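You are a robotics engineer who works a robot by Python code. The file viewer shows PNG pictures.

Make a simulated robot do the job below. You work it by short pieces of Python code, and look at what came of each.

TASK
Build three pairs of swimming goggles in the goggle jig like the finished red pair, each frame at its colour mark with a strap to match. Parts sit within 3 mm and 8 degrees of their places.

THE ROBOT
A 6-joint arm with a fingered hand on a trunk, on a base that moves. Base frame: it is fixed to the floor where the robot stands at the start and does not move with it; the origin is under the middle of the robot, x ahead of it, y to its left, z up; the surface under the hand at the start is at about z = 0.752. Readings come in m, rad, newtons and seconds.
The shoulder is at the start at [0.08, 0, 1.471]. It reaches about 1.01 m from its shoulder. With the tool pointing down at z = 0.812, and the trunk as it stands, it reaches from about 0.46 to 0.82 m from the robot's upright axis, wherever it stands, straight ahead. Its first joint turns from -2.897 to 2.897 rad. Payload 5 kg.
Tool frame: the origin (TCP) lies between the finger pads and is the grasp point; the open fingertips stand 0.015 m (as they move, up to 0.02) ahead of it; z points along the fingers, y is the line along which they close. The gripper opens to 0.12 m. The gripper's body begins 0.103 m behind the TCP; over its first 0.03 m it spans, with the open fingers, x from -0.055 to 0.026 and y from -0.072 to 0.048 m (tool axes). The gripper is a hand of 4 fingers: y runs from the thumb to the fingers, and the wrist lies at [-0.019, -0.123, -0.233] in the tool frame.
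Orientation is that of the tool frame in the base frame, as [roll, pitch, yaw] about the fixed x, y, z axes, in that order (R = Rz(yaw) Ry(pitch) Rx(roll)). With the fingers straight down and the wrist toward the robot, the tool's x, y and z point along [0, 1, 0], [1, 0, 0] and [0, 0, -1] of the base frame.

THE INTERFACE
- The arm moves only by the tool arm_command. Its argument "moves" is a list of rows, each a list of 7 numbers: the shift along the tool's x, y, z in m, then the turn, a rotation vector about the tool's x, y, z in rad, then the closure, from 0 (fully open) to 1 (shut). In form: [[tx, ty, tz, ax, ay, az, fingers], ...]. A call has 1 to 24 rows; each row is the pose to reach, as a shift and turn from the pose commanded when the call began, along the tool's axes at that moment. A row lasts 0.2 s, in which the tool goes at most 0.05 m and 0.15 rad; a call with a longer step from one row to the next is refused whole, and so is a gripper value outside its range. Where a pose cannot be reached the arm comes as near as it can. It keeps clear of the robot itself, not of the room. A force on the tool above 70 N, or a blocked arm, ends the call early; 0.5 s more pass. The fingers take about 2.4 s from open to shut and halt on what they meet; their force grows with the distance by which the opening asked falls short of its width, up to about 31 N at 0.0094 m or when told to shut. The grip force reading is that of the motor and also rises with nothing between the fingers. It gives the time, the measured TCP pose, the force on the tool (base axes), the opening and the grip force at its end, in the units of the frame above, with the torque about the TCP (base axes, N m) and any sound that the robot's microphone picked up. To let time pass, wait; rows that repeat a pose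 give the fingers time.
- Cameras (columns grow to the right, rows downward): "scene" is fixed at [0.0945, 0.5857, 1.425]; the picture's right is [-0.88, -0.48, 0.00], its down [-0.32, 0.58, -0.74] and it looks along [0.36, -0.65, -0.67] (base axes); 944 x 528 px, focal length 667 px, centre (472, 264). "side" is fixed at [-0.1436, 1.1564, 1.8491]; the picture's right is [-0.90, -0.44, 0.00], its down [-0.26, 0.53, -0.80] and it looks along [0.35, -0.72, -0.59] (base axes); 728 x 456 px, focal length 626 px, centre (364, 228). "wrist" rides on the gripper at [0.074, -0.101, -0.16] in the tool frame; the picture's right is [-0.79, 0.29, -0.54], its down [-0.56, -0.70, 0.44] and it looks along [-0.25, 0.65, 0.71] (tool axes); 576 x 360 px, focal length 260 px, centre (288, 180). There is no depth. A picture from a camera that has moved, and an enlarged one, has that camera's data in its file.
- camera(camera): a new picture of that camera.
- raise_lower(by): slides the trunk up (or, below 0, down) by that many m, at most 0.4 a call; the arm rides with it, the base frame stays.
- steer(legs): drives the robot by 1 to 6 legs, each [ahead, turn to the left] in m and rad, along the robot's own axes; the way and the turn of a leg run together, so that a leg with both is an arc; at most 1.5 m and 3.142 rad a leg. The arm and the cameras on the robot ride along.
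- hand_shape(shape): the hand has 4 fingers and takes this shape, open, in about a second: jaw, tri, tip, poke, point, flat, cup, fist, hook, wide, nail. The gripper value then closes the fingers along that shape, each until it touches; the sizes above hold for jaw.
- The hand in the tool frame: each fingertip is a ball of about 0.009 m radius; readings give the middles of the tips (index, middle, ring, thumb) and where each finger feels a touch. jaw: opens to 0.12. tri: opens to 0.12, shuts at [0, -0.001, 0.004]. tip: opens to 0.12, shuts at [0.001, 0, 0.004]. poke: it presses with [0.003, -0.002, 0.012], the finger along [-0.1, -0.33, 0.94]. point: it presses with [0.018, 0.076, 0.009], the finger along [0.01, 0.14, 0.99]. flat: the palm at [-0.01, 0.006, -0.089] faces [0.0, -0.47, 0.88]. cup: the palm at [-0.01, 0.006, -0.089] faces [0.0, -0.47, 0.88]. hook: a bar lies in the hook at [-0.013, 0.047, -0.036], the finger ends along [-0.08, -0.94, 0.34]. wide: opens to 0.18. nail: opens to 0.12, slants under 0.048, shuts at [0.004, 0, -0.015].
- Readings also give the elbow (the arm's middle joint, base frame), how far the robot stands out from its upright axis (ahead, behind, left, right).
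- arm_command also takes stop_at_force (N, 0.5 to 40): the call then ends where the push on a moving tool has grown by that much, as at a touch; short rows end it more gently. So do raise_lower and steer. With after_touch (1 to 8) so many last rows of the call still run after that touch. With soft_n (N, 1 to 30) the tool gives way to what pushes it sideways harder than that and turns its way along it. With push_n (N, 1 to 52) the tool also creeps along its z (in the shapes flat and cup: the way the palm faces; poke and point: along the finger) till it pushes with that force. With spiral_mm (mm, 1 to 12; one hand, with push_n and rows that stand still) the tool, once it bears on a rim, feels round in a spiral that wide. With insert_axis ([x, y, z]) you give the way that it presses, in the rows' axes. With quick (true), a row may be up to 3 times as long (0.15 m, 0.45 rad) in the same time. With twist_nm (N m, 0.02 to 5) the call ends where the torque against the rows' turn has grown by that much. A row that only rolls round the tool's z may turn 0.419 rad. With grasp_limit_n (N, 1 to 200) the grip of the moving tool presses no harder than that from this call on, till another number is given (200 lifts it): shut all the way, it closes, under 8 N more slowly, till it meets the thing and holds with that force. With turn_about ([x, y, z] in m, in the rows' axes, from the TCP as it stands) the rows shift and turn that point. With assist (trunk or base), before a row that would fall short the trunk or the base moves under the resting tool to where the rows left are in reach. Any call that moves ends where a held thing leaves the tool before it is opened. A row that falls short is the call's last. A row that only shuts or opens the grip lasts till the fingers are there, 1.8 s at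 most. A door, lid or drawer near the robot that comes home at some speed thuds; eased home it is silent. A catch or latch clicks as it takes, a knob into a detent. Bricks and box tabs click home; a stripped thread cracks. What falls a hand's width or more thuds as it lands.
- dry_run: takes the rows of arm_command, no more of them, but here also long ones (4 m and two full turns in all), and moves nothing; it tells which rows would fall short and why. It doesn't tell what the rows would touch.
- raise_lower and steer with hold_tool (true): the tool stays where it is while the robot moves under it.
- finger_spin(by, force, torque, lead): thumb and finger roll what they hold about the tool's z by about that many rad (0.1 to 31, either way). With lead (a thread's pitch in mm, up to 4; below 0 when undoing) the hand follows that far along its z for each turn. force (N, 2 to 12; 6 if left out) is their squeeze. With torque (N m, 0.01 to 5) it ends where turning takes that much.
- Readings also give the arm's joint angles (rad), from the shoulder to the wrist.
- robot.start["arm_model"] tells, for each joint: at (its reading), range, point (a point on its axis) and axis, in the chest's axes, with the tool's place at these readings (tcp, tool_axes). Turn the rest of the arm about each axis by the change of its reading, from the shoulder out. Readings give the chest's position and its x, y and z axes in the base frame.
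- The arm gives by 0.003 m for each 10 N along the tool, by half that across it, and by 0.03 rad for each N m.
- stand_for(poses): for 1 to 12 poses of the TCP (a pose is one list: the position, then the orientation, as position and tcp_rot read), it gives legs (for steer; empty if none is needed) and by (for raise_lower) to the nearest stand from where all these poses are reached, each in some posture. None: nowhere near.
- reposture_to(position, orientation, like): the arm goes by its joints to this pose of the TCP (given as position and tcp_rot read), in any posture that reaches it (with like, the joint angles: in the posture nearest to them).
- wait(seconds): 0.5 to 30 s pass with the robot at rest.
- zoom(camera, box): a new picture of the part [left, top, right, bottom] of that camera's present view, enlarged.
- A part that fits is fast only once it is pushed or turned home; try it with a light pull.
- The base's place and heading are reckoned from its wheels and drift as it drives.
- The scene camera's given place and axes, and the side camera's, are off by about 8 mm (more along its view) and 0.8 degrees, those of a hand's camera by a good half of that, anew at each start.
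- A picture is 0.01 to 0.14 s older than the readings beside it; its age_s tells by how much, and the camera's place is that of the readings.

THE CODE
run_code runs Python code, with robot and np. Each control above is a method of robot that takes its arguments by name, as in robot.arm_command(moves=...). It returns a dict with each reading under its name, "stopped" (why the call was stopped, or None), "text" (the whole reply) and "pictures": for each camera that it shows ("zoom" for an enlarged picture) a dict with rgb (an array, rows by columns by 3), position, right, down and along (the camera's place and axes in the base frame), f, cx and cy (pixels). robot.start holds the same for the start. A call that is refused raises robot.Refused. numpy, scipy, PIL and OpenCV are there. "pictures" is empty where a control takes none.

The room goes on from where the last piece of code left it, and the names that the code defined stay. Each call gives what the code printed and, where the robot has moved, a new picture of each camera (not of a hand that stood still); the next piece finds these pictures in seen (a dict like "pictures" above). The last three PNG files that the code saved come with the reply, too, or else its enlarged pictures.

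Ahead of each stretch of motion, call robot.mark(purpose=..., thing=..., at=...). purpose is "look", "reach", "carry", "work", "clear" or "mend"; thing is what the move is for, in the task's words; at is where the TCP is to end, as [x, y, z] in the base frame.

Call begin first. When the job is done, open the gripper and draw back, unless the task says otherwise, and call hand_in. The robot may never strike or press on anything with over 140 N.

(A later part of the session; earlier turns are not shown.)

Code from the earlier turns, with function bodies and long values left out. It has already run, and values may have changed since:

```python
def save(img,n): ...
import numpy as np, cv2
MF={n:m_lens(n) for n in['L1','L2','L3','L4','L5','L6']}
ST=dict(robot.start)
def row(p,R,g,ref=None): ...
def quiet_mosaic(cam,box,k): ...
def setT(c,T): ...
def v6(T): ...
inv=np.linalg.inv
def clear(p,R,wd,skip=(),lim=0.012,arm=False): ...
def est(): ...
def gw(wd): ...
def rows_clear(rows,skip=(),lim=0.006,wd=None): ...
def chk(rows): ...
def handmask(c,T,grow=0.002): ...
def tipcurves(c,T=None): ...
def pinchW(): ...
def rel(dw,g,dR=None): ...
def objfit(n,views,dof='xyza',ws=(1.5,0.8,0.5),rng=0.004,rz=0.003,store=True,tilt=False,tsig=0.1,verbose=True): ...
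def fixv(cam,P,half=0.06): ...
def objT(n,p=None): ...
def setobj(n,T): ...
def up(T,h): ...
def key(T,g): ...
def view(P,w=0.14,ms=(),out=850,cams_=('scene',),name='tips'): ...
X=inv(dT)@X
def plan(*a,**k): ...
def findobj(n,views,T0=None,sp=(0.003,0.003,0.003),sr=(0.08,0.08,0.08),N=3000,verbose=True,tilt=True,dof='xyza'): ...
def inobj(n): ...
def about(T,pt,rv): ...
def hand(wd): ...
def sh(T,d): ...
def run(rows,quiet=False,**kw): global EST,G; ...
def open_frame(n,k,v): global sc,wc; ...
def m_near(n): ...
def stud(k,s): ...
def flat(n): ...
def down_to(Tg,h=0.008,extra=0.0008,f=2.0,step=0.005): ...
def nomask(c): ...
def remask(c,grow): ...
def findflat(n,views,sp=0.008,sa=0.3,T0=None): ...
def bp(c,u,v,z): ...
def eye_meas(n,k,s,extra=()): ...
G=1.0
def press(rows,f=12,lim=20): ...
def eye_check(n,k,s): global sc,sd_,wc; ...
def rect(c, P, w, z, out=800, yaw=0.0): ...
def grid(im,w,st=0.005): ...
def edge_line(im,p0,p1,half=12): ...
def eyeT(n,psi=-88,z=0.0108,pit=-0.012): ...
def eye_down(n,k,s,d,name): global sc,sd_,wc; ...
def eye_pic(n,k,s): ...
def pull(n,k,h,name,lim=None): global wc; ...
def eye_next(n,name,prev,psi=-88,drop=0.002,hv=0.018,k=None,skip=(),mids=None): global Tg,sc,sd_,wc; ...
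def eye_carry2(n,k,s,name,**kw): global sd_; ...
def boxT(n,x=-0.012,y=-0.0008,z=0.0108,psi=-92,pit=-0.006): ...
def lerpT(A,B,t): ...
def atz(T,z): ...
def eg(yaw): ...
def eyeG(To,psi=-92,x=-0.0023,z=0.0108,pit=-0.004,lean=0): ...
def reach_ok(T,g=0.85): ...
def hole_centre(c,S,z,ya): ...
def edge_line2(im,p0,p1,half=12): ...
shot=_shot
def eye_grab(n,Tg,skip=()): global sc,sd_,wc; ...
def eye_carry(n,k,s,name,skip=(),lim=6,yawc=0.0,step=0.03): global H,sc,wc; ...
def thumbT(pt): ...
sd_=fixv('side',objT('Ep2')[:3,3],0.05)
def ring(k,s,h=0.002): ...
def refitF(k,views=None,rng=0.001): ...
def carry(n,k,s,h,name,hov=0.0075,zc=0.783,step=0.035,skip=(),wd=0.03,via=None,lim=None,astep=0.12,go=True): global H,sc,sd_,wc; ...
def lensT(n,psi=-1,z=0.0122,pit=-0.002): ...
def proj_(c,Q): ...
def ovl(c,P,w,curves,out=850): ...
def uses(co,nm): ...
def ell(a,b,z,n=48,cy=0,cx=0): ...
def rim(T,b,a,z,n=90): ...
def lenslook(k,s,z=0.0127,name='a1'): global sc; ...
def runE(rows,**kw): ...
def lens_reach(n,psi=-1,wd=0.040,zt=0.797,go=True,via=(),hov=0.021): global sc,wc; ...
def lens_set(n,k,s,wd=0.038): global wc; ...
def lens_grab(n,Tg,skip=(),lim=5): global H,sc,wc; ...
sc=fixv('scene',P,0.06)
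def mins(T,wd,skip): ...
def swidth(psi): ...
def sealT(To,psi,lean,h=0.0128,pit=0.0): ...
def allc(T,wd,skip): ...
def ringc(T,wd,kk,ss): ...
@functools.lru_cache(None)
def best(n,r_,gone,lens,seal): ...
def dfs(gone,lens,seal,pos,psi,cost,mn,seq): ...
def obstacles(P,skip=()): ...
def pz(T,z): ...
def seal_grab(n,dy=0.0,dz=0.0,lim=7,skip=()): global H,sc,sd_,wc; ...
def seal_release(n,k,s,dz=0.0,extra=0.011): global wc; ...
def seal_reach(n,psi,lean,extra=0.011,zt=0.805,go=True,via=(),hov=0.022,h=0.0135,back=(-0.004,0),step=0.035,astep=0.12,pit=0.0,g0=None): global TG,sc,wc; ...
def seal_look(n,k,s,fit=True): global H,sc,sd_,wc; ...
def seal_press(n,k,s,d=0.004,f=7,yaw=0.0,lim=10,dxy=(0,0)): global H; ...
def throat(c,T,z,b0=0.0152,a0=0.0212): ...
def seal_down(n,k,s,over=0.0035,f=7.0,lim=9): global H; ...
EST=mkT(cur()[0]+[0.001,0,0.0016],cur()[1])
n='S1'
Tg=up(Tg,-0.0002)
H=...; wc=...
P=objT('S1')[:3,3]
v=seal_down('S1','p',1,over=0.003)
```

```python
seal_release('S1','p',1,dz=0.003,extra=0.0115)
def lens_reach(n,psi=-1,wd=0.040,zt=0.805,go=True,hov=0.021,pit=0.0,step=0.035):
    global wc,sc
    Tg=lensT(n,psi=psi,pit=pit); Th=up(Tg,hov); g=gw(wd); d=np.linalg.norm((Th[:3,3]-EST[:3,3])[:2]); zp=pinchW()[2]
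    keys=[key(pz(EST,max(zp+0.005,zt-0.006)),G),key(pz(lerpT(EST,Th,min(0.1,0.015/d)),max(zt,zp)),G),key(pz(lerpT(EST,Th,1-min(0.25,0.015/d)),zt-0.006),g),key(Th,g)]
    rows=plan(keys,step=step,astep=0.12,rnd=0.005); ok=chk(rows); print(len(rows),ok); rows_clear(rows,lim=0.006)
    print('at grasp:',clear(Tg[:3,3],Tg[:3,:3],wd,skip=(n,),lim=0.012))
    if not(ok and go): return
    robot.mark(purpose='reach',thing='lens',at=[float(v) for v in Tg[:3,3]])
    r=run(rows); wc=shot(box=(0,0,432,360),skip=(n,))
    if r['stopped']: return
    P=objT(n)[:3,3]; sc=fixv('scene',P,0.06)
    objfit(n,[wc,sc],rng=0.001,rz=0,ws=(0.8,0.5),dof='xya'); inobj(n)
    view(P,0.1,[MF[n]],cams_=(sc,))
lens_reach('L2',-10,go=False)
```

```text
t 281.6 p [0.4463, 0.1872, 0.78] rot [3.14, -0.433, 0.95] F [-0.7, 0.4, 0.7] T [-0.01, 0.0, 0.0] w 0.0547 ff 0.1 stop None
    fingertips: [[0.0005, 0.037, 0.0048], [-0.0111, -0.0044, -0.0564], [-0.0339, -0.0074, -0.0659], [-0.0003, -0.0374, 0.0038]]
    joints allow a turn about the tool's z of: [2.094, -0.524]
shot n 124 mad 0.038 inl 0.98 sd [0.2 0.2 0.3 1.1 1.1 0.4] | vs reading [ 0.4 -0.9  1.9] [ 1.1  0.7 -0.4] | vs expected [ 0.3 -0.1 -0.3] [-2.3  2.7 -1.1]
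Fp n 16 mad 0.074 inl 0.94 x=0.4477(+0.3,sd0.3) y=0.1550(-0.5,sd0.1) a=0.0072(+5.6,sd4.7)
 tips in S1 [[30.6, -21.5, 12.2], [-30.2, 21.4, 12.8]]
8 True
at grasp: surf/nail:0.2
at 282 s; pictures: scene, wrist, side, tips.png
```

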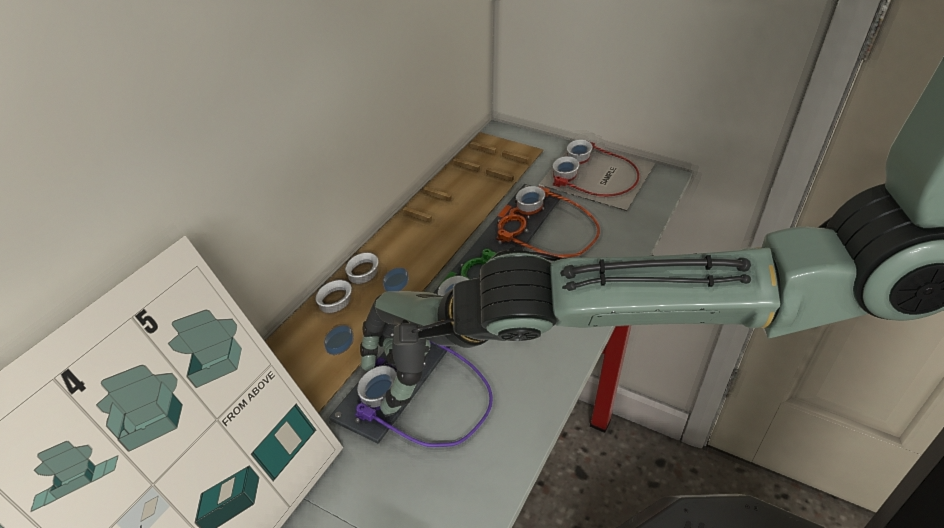

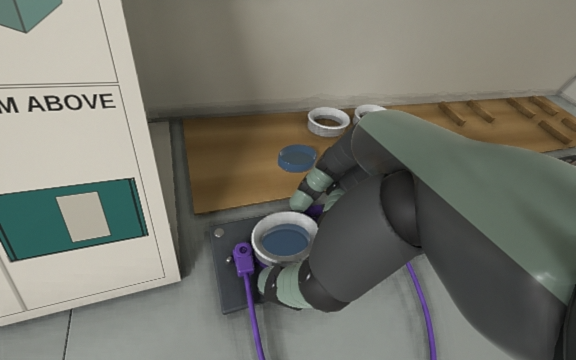

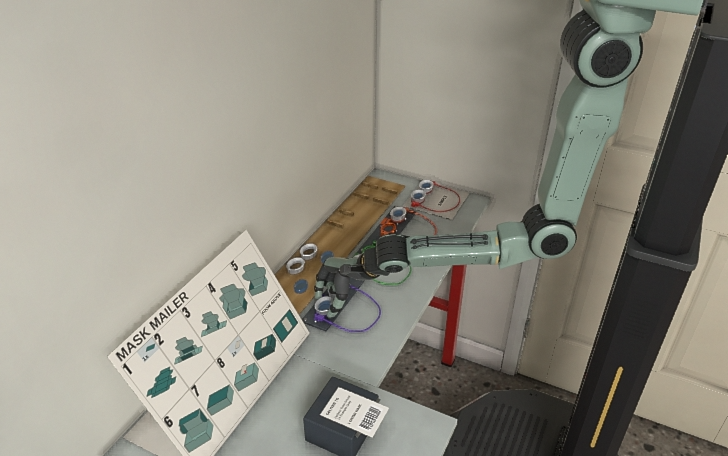

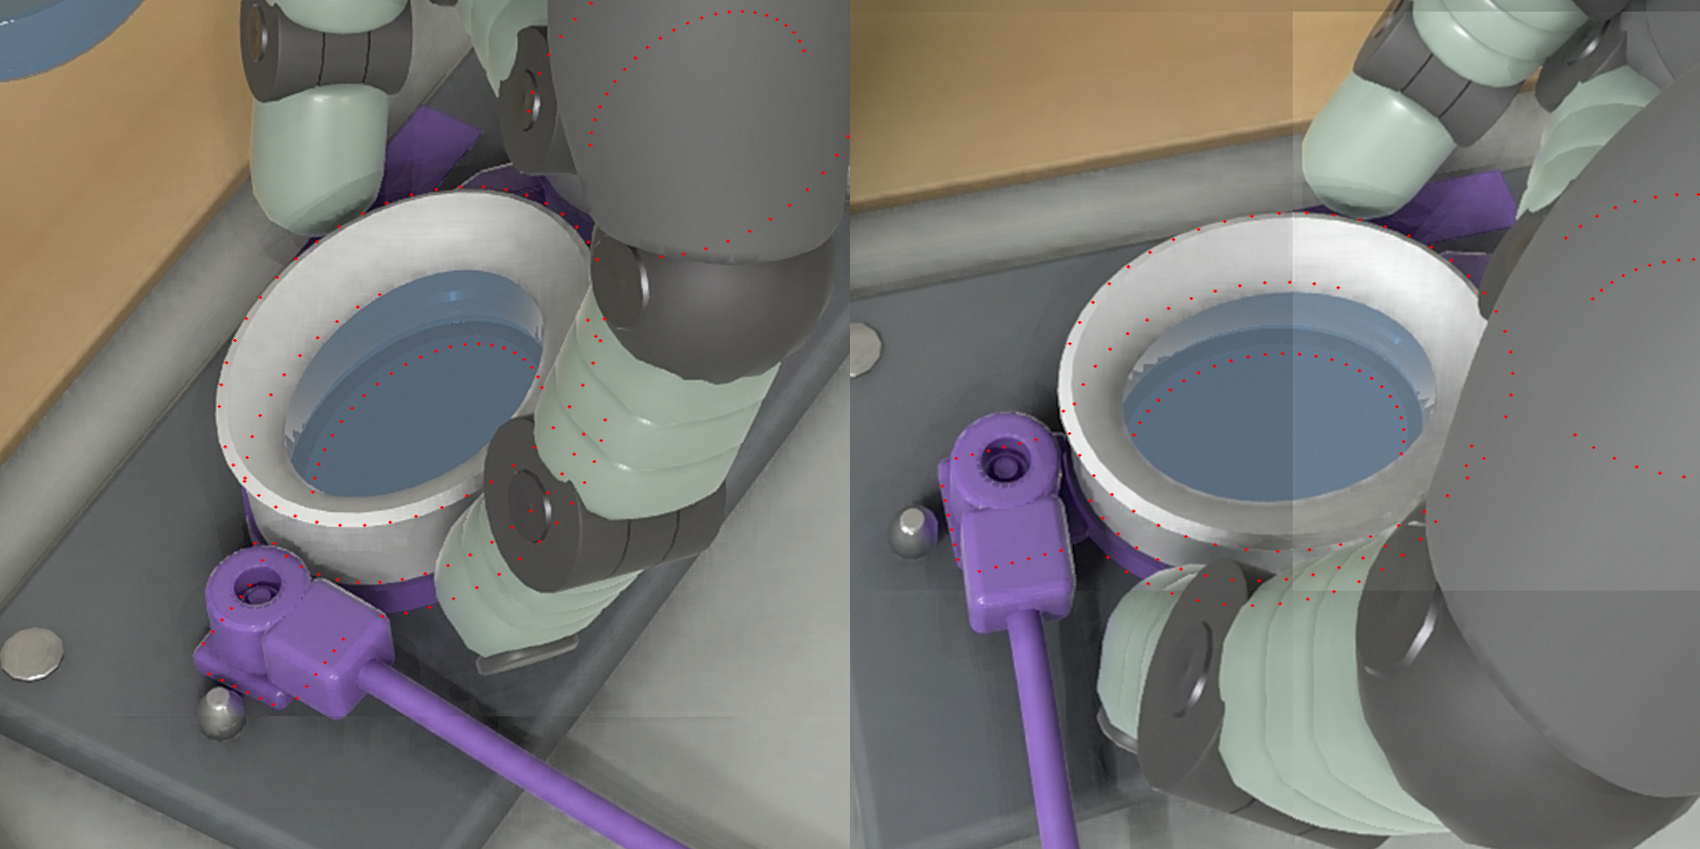

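```python
lens_reach('L2',-10)
```

```text
8 True
at grasp: surf/nail:0.2
t 283.5 p [0.5445, 0.1415, 0.7928] rot [3.139, 0.004, 1.453] F [-0.5, 0.2, 1.1] T [-0.04, 0.0, -0.04] w 0.0403 ff 0.1 stop None
    fingertips: [[0.0005, 0.0295, 0.0053], [-0.0116, -0.0051, -0.0546], [-0.0339, -0.0074, -0.0659], [-0.0001, -0.0296, 0.003]]
    joints allow a turn about the tool's z of: [1.396, -1.745]
shot n 107 mad 0.056 inl 0.97 sd [0.2 0.1 0.2 0.7 1.  0.3] | vs reading [ 1.3 -0.1  2. ] [2.  0.6 0.2] | vs expected [0.3 0.7 2.3] [-2.3 -1.5  1.1]
L2 n 63 mad 0.048 inl 1.00 x=0.5455(+0.1,sd0.0) y=0.1410(+0.0,sd0.0) a=0.0416(-14.3,sd6.7)
 tips in L2 [[29.4, -3.7, 34.2], [-29.0, 5.0, 36.4]]
at 284 s; pictures: scene, wrist, side, tips.png
```

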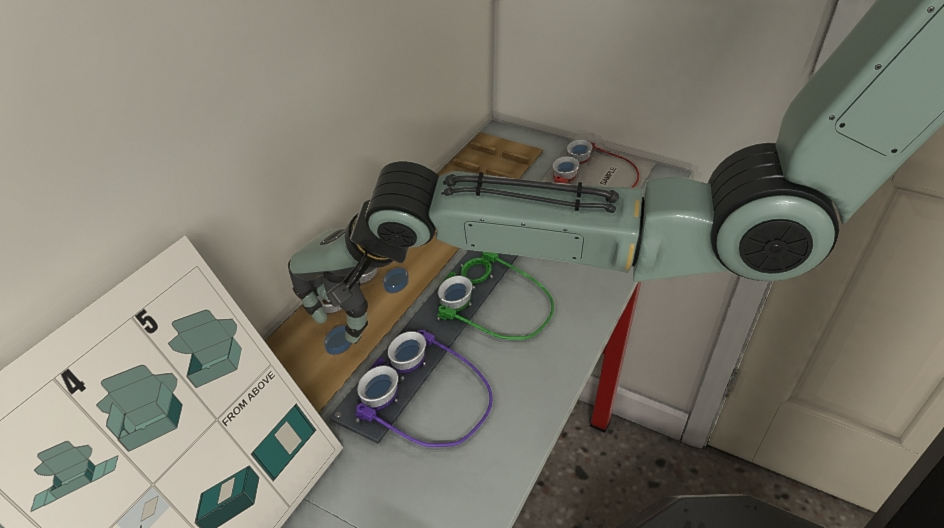

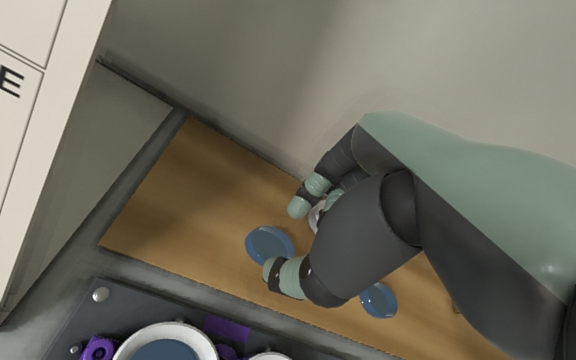

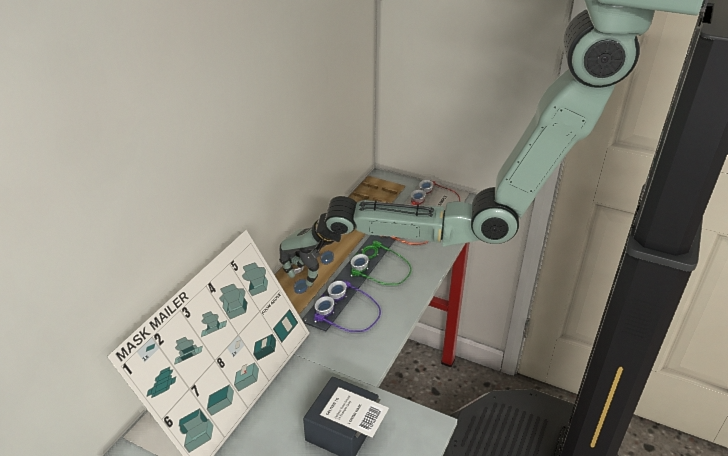

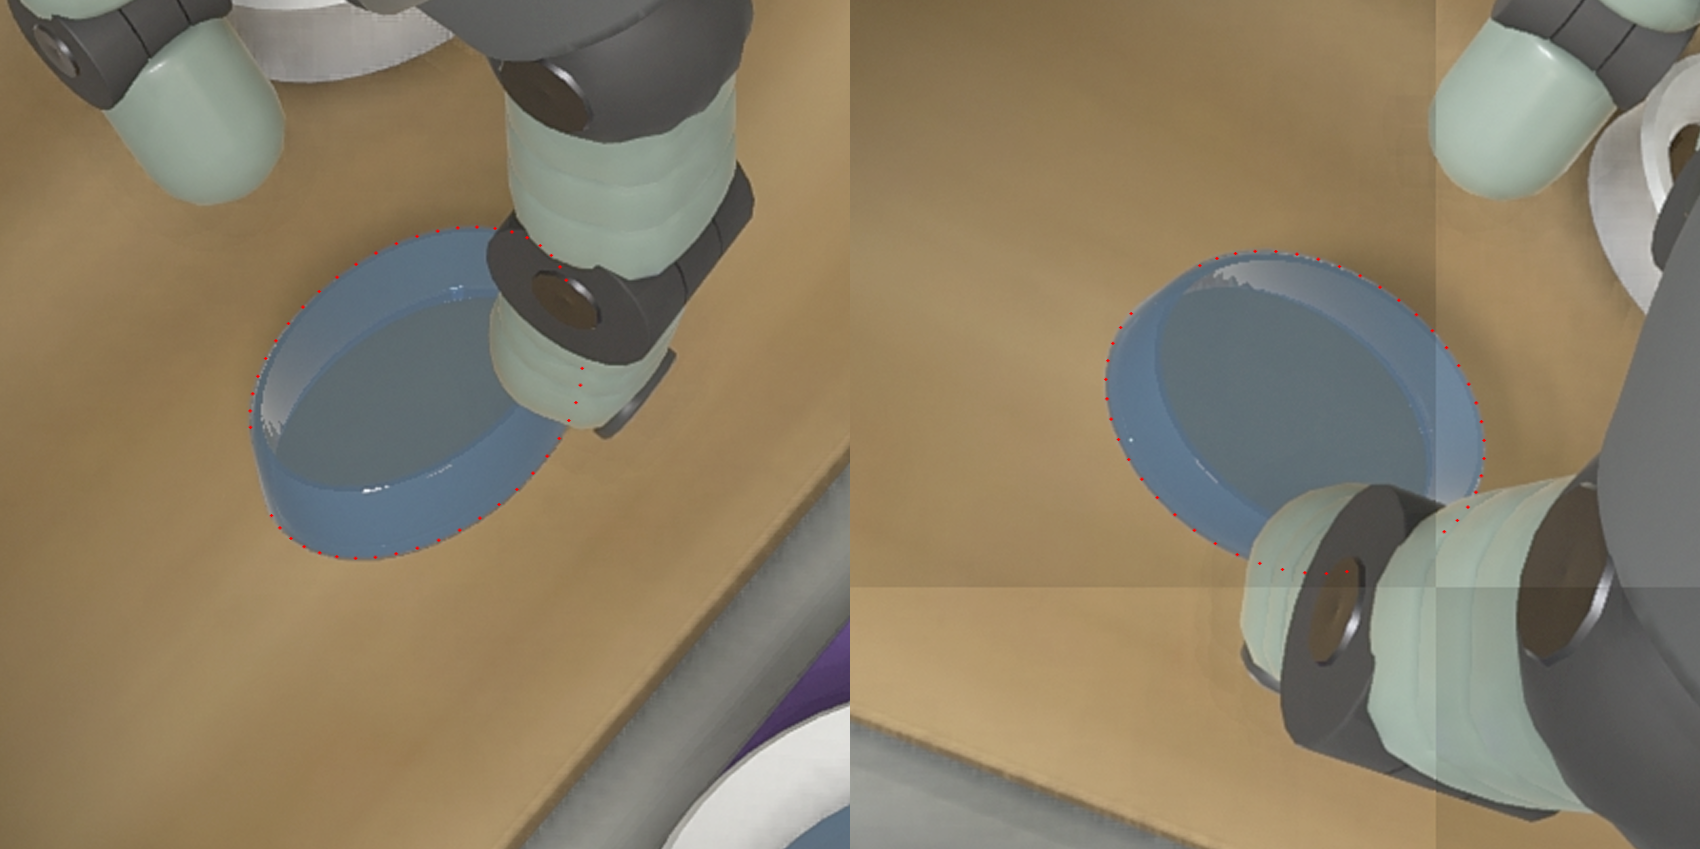

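```python
def lens_grab(n,Tg,skip=(),lim=5):
    global wc,sc,H
    P=objT(n)[:3,3]
    r=down_to(Tg,h=min(0.012,EST[2,3]-Tg[2,3]-0.003),extra=0.003,f=2.5,step=0.006)
    r=run([rel([0,0,0],G),rel([0,0,0],1.0)],grasp_limit_n=lim,push_n=2.2)
    if r['finger_force']<0.6*lim: r=runE([rel([0,0,0.0005],1.0)]*3)
    wc=shot(box=(0,0,432,360),skip=(n,)+skip)
    sc=fixv('scene',P,0.06)
    objfit(n,[wc,sc],rng=0.002,rz=0,ws=(0.8,0.5),dof='xya')
    inobj(n); H=inv(EST)@objT(n)
    view(P,0.08,[MF[n]]+tipcurves(wc),cams_=(sc,))
refitF('g')
lens_grab('L2',lensT('L2',psi=-10,pit=-0.006))
```

```text
Fg n 54 mad 0.063 inl 0.91 x=0.4474(+0.0,sd0.0) y=-0.0348(-0.1,sd0.1) a=0.0234(+0.4,sd0.9)
t 285.4 p [0.5446, 0.1418, 0.7693] rot [3.131, -0.004, 1.444] F [0.8, 0.5, 0.1] T [0.02, 0.02, 0.01] w 0.0404 ff 0.2 stop stopped in row 6: the force on the tool changed by as much as was asked; the commanded pose now lies on the row's line, as far along as the tool got
    fingertips: [[0.0005, 0.0295, 0.0053], [-0.0116, -0.0051, -0.0546], [-0.0339, -0.0074, -0.0659], [-0.0001, -0.0296, 0.003]]
    touch: [-, -, -, [0.0051, -0.0335, 0.0147]]
    joints allow a turn about the tool's z of: [1.222, -1.571]
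    stopped in row 6: the force on the tool changed by as much as was asked; the commanded pose now lies on the row's line, as far along as the tool got
t 286.7 p [0.5439, 0.1415, 0.7708] rot [3.135, -0.004, 1.444] F [-0.4, -0.4, 2.4] T [0.04, 0.07, 0.01] w 0.0292 ff 4.5 stop None
    mean force: [-0.85, 0.15, 2.67]
    fingertips: [[0.002, 0.0223, 0.0041], [-0.0118, -0.0059, -0.0578], [-0.033, -0.0083, -0.0676], [0.0, -0.025, 0.0034]]
    touch: [[0.0013, 0.0156, 0.0054], -, -, [0.0022, -0.0221, 0.0092]]
    joints allow a turn about the tool's z of: [1.222, -1.571]
shot n 83 mad 0.092 inl 0.94 sd [0.2 0.1 0.2 0.9 1.3 0.3] | vs reading [0.8 0.3 1.5] [ 1.3 -0.6 -1.1] | vs expected [-0.4  0.4 -0.6] [ 1.3 -0.6 -1.1]
L2 n 36 mad 0.052 inl 1.00 x=0.5453(-0.3,sd0.1) y=0.1412(+0.3,sd0.0) a=0.0970(+55.4,sd8.9)
 tips in L2 [[21.7, -2.4, 13.0], [-24.8, 6.2, 13.3]] touch [15.  -1.6 11.6] touch [-21.5   7.7   7.6]
at 287 s; pictures: scene, wrist, side, tips.png
```

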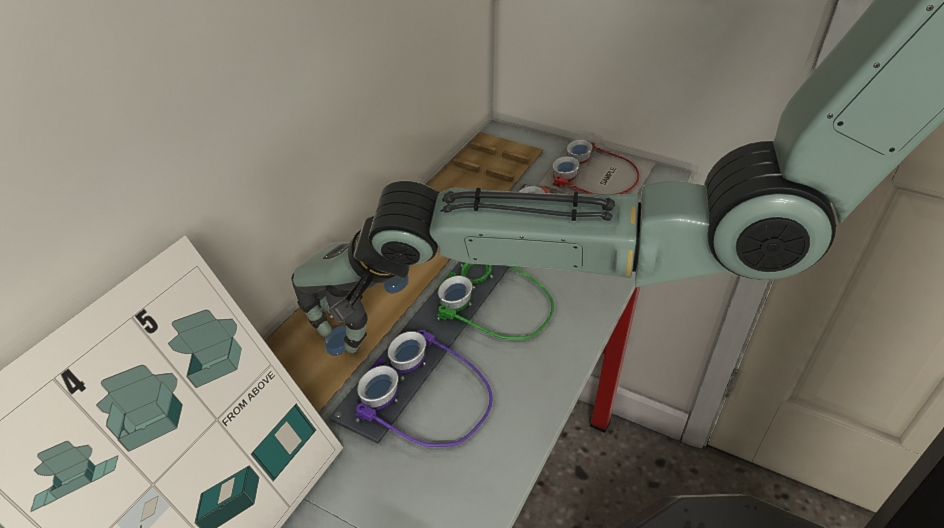

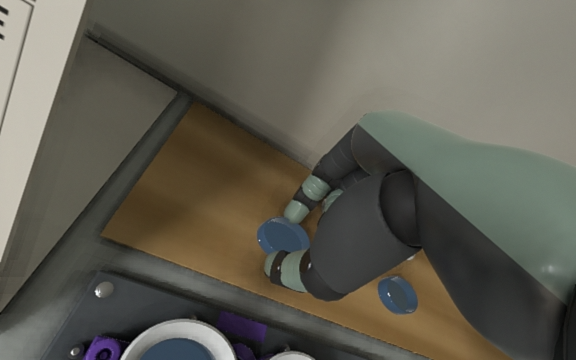

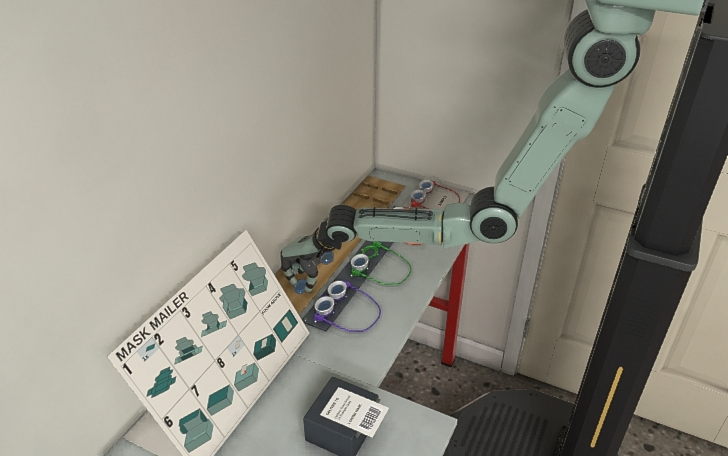

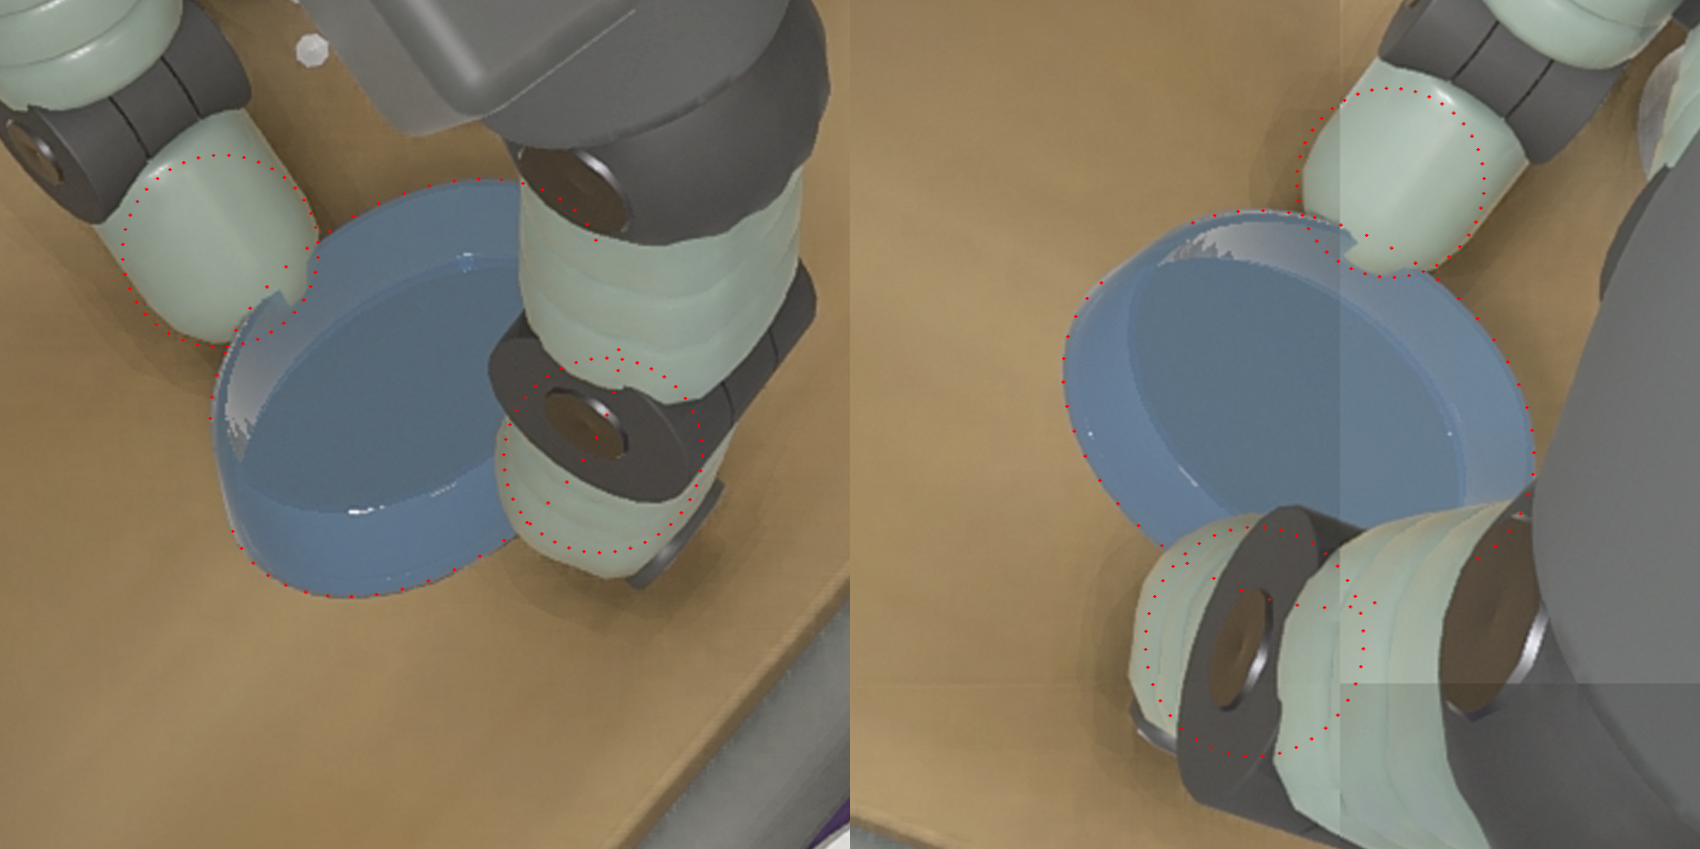

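```python
robot.mark(purpose='mend',thing='lens',at=[float(v) for v in EST[:3,3]-[0,0,0.0006]])
th=(EST@np.r_[ST['fingertips'][3],1])[:3]
T1=about(EST,th,0.024*EST[:3,0]); g=gw(0.034)
r=runE([row(*key(EST,g),est()),row(*key(T1,g),est())]); inobj('L2')
r=run([rel([0,0,0],g),rel([0,0,0],1.0)],grasp_limit_n=5,push_n=2.5)
if r['finger_force']<3: r=runE([rel([0,0,0.0003],1.0)]*3)
n='L2'; wc=shot(box=(0,0,432,360),skip=(n,)); P=objT(n)[:3,3]; sc=fixv('scene',P,0.06)
objfit(n,[wc,sc],rng=0.002,rz=0,ws=(0.8,0.5),dof='xya'); inobj(n); H=inv(EST)@objT(n)
view(P,0.08,[MF[n]]+tipcurves(wc),cams_=(sc,))
```

```text
t 288.2 p [0.5436, 0.1414, 0.7704] rot [-3.131, 0.001, 1.444] F [0.3, -0.1, 2.5] T [0.0, 0.1, 0.01] w 0.0361 ff 2.6 stop None
    fingertips: [[0.0011, 0.0259, 0.0033], [-0.011, -0.0051, -0.0577], [-0.0327, -0.0082, -0.0682], [-0.0003, -0.028, 0.0039]]
    touch: [-, -, -, [0.0044, -0.0322, 0.0159]]
    joints allow a turn about the tool's z of: [1.222, -1.571]
 tips in L2 [[24.6, -4.1, 12.8], [-28.2, 6.5, 13.1]] touch [-31.5  12.2   1.2]
t 289.2 p [0.5441, 0.1418, 0.7706] rot [-3.134, 0.001, 1.444] F [0.6, -0.1, 1.8] T [0.04, -0.08, -0.02] w 0.0316 ff 5.1 stop None
    mean force: [-0.65, -0.03, 3.82]
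    fingertips: [[0.0014, 0.0246, 0.0041], [-0.0108, -0.0037, -0.0611], [-0.0336, -0.0071, -0.0702], [0.0003, -0.0239, 0.0031]]
    touch: [[0.0024, 0.0194, 0.0092], -, -, [0.0004, -0.0157, 0.0058]]
    joints allow a turn about the tool's z of: [1.222, -1.571]
shot n 86 mad 0.073 inl 0.97 sd [0.3 0.1 0.2 0.9 1.5 0.3] | vs reading [1.  0.2 1.1] [ 2.6 -0.8 -1.7] | vs expected [ 0.2 -0.1 -0.4] [ 2.6 -0.8 -1.7]
L2 n 36 mad 0.044 inl 1.00 x=0.5465(+1.2,sd0.1) y=0.1411(-0.2,sd0.0) a=0.0738(-23.2,sd8.8)
 tips in L2 [[23.1, -2.5, 12.1], [-24.6, 6.1, 13.4]] touch [18.2 -0.5  7. ] touch [-16.6   4.6  10.6]
at 289 s; pictures: scene, wrist, side, tips.png
```

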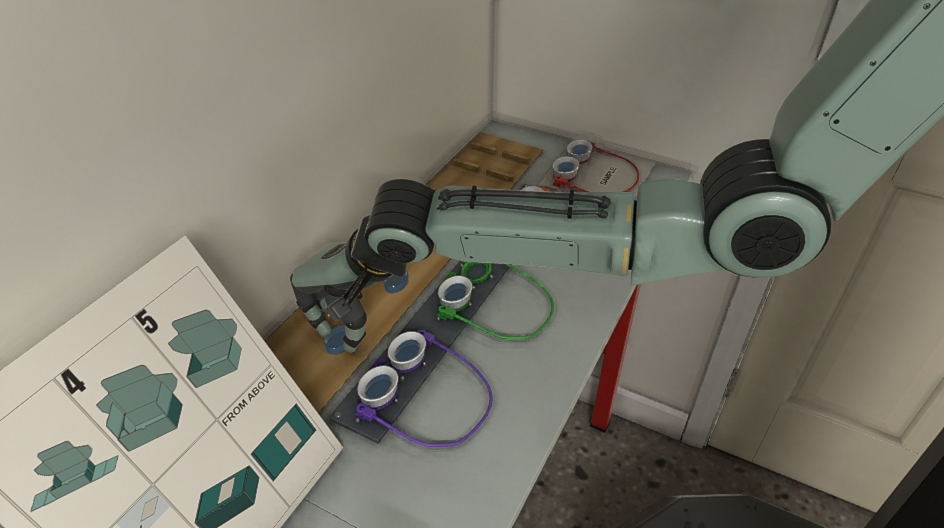

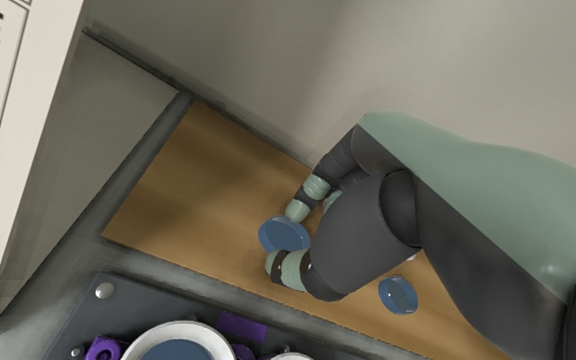

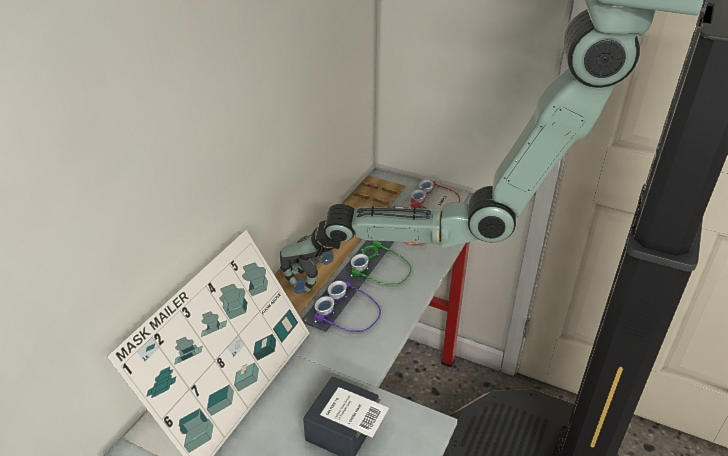

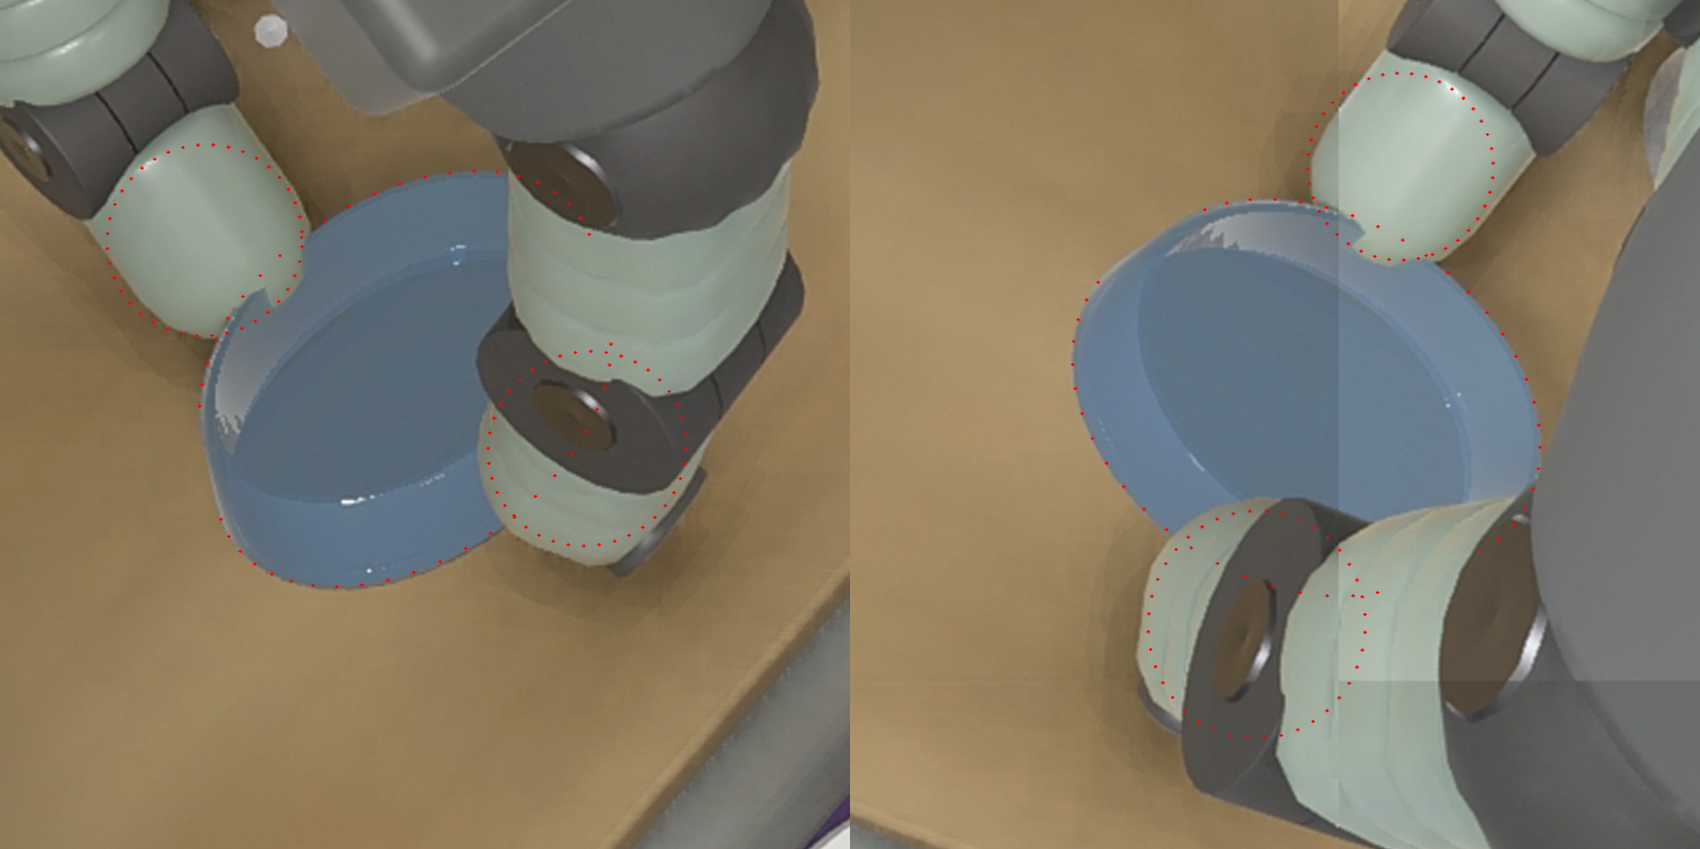

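```python
def carry2(n,k,s,h,name,hov,zc,vias=(),step=0.035,skip=(),wd=0.03,lim=None,go=True):
    global wc,sc,sd_
    Tt=ring(k,s,h); Th=up(Tt,hov)@inv(H); O0=objT(n); p0=O0[:2,3]; p1=Tt[:2,3]
    pts=[p0]+[np.array(v) for v in vias]+[p1]; u0=(pts[1]-p0)/np.linalg.norm(pts[1]-p0); u1=(p1-pts[-2])/np.linalg.norm(p1-pts[-2])
    pts=[p0+0.012*u0]+pts[1:-1]+[p1-0.008*u1]; L=np.r_[0,np.cumsum([np.linalg.norm(b-a) for a,b in zip(pts[:-1],pts[1:])])]
    keys=[key(up(EST,0.015),1.0)]
    for q,l in zip(pts,L):
        O=lerpT(O0,Tt,l/L[-1]).copy(); O[:3,3]=[q[0],q[1],zc]; keys.append(key(O@inv(H),1.0))
    keys.append(key(Th,1.0))
    rows=plan(keys,step=step,astep=0.12,rnd=0.005); ok=chk(rows); print(len(rows),ok); rows_clear(rows,skip=(n,),wd=wd,lim=0.005)
    if not(ok and go): return
    robot.mark(purpose='carry',thing=name,at=[float(v) for v in (Tt@inv(H))[:3,3]])
    r=run(rows,**({'grasp_limit_n':lim} if lim else {}))
    wc=shot(box=(0,0,432,360),skip=(n,)+tuple(skip))
    setobj(n,EST@H); P=objT(n)[:3,3]; sc=fixv('scene',P,0.06); sd_=fixv('side',P,0.06)
    print('pred',np.round((P-Tt[:3,3])*1000,1))
    if n[0]=='L':
        T=objT(n); inobj(n); cu=[(rim(T,0.0165,0.0225,0.011),(255,0,0)),(rim(T,0.0165,0.0225,0.0003),(255,255,0))]
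        save(np.hstack([ovl(sc,P,0.08,cu),ovl(wc,P,0.08,cu)]),'a1')
    else:
        findobj(n,[wc,sc,sd_],sp=(0.0008,0.0008,0.001),sr=(0.04,0.04,0.04))
        v=v6(inv(Tt)@objT(n)); print('rel mm',np.round(v[:3]*1000,2),'deg',np.round(np.degrees(v[3:]),1)); inobj(n)
        view(P,0.09,[MF[n],MF['F'+k]],cams_=(sc,))
    return r
r=carry2('L2','g',-1,0.0015,'lens',0.0075,0.787,vias=[(0.502,-0.035)],lim=4.5,step=0.04)
```

```text
9 True
  row 9 / 9 pins/nail:4.9
t 291.5 p [0.445, -0.0678, 0.7833] rot [-3.126, 0.003, 1.394] F [-0.4, 0.9, -0.5] T [0.01, -0.03, 0.01] w 0.0309 ff 4.4 stop None
    fingertips: [[0.0014, 0.0246, 0.0041], [-0.0108, -0.0038, -0.0671], [-0.0328, -0.0068, -0.0756], [0.0003, -0.0239, 0.0031]]
    touch: [[0.0006, 0.0172, 0.0045], -, -, [-0.0003, -0.0159, 0.005]]
    joints allow a turn about the tool's z of: [2.793, -2.618]
shot n 404 mad 0.055 inl 0.96 sd [0.  0.1 0.1 0.3 0.3 0.2] | vs reading [2.4 0.5 1. ] [ 0.5  0.8 -1.2] | vs expected [ 0.6 -0.5 -0.6] [-2.6  9.9  0.9]
pred [ 0.4 -0.5  6.9]
 tips in L2 [[23.1, -2.5, 12.1], [-24.6, 6.1, 13.4]] touch [15.7 -1.8 11.7] touch [-16.9   4.   11.4]
at 291 s; pictures: scene, wrist, side, a1.png
```

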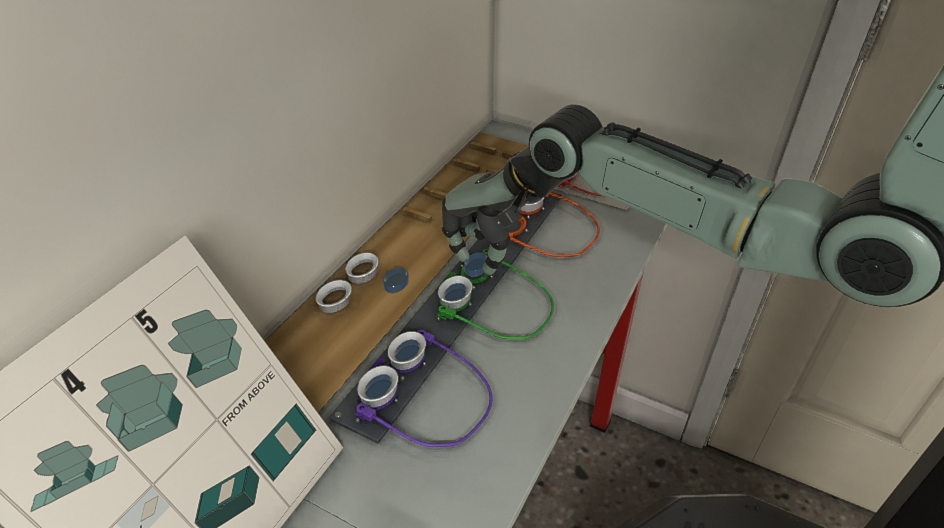

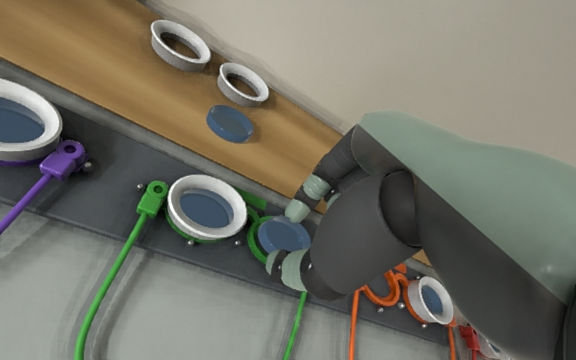

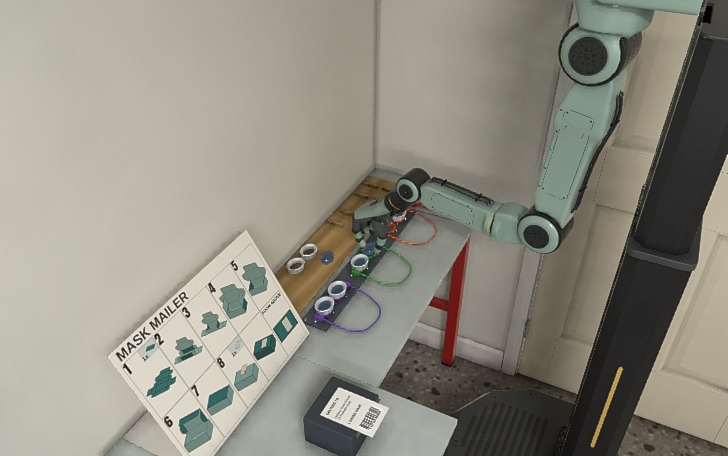

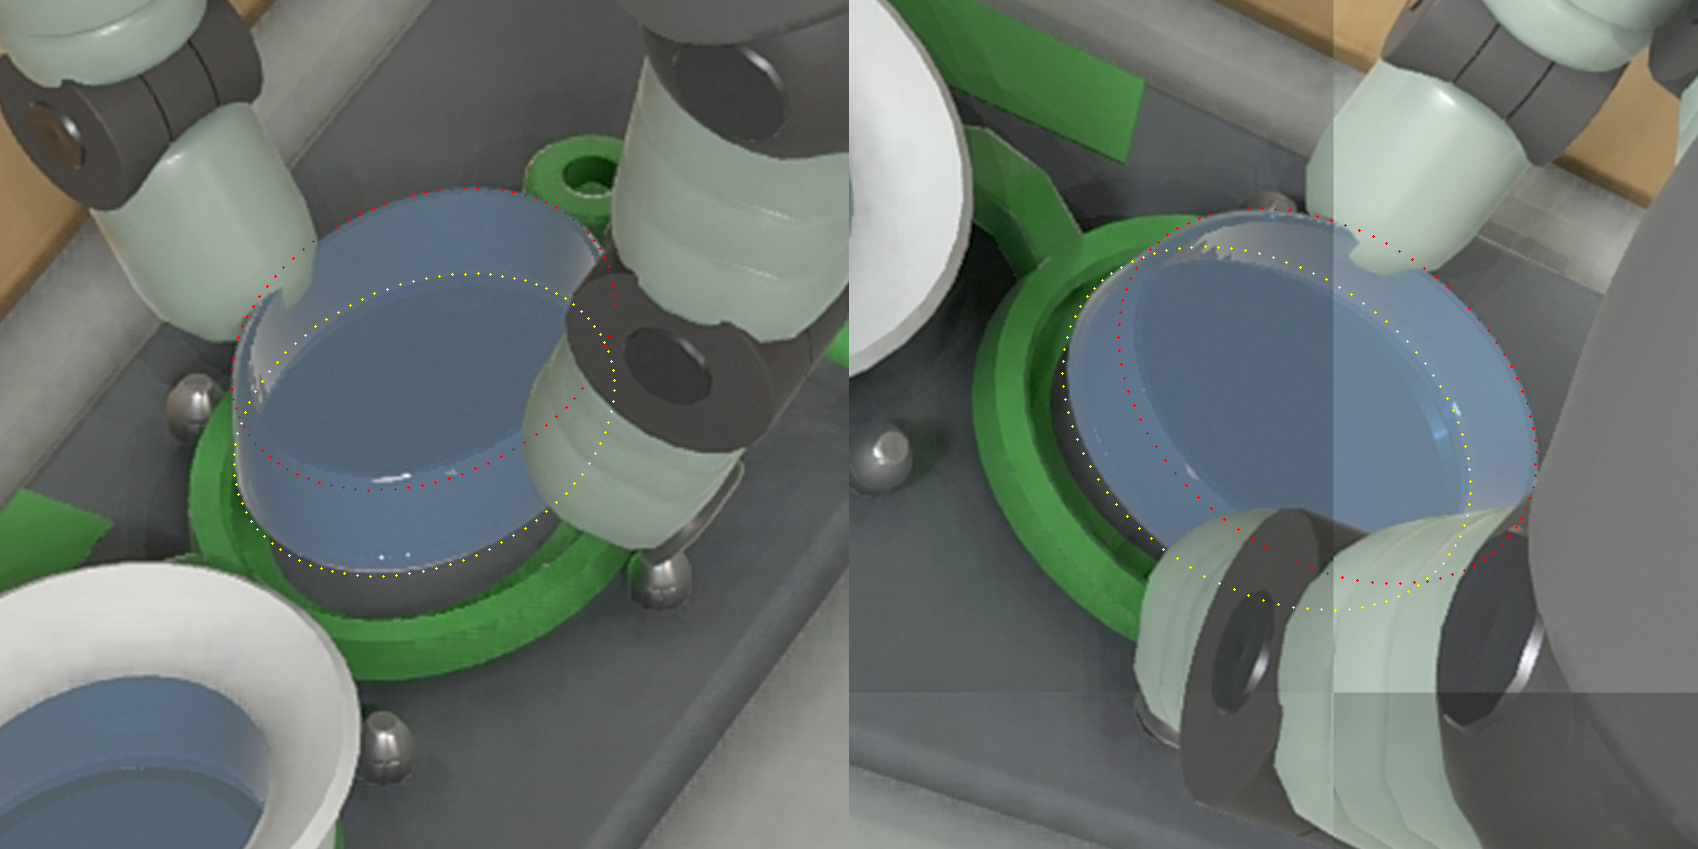

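```python
H=inv(EST)@sh(objT('L2'),[0.0,-0.0001,0.0002])
lens_set('L2','g',-1,wd=0.040)
```

```text
t 293.0 p [0.4452, -0.066, 0.7792] rot [-3.136, -0.002, 1.393] F [0.9, 0.4, -0.2] T [0.01, 0.01, -0.01] w 0.0308 ff 5.1 stop stopped in row 4: the force on the tool changed by as much as was asked; the commanded pose now lies on the row's line, as far along as the tool got
    fingertips: [[0.0004, 0.025, 0.005], [-0.0108, -0.0038, -0.0671], [-0.0328, -0.0068, -0.0756], [0.0002, -0.0224, 0.0033]]
    touch: [[0.0011, 0.0189, 0.0074], -, -, [0.0002, -0.0148, 0.0053]]
    joints allow a turn about the tool's z of: [2.793, -2.793]
    stopped in row 4: the force on the tool changed by as much as was asked; the commanded pose now lies on the row's line, as far along as the tool got
shot n 390 mad 0.060 inl 0.96 sd [0.  0.1 0.1 0.3 0.3 0.2] | vs reading [ 1.7 -0.4  0.8] [-0.3  0.2 -0.9] | vs expected [-0.8 -0.9 -0.3] [-0.3  0.2 -0.9]
pred [0.  0.3 2.8]
 tips in Fg [[23.3, -36.2, 15.2], [-23.2, -26.8, 17.2]] touch [ 17.4 -34.2  12.9] touch [-15.7 -28.4  15.2]
t 294.5 p [0.4453, -0.066, 0.7793] rot [-3.136, -0.002, 1.393] F [-0.7, -0.1, 0.4] T [0.03, 0.0, -0.01] w 0.0405 ff 0.0 stop None
    mean force: [0.28, 0.03, 0.08]
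    fingertips: [[-0.0002, 0.0287, 0.0055], [-0.011, -0.005, -0.057], [-0.0331, -0.0073, -0.0668], [0.0004, -0.0284, 0.003]]
    joints allow a turn about the tool's z of: [2.793, -2.793]
shot n 308 mad 0.054 inl 0.96 sd [0.1 0.1 0.1 0.4 0.4 0.2] | vs reading [ 1.8 -0.4  0.7] [-0.1  0.9 -0.8] | vs expected [ 0.1 -0.  -0.1] [0.2 0.7 0.1]
Fg n 49 mad 0.078 inl 0.94 x=0.4475(+0.1,sd0.0) y=-0.0349(-0.1,sd0.1) a=0.0243(+0.8,sd0.8)
 tips in Fg [[26.8, -37.4, 14.7], [-29.0, -25.3, 17.6]]
at 294 s; pictures: scene, wrist, side, a1.png
```

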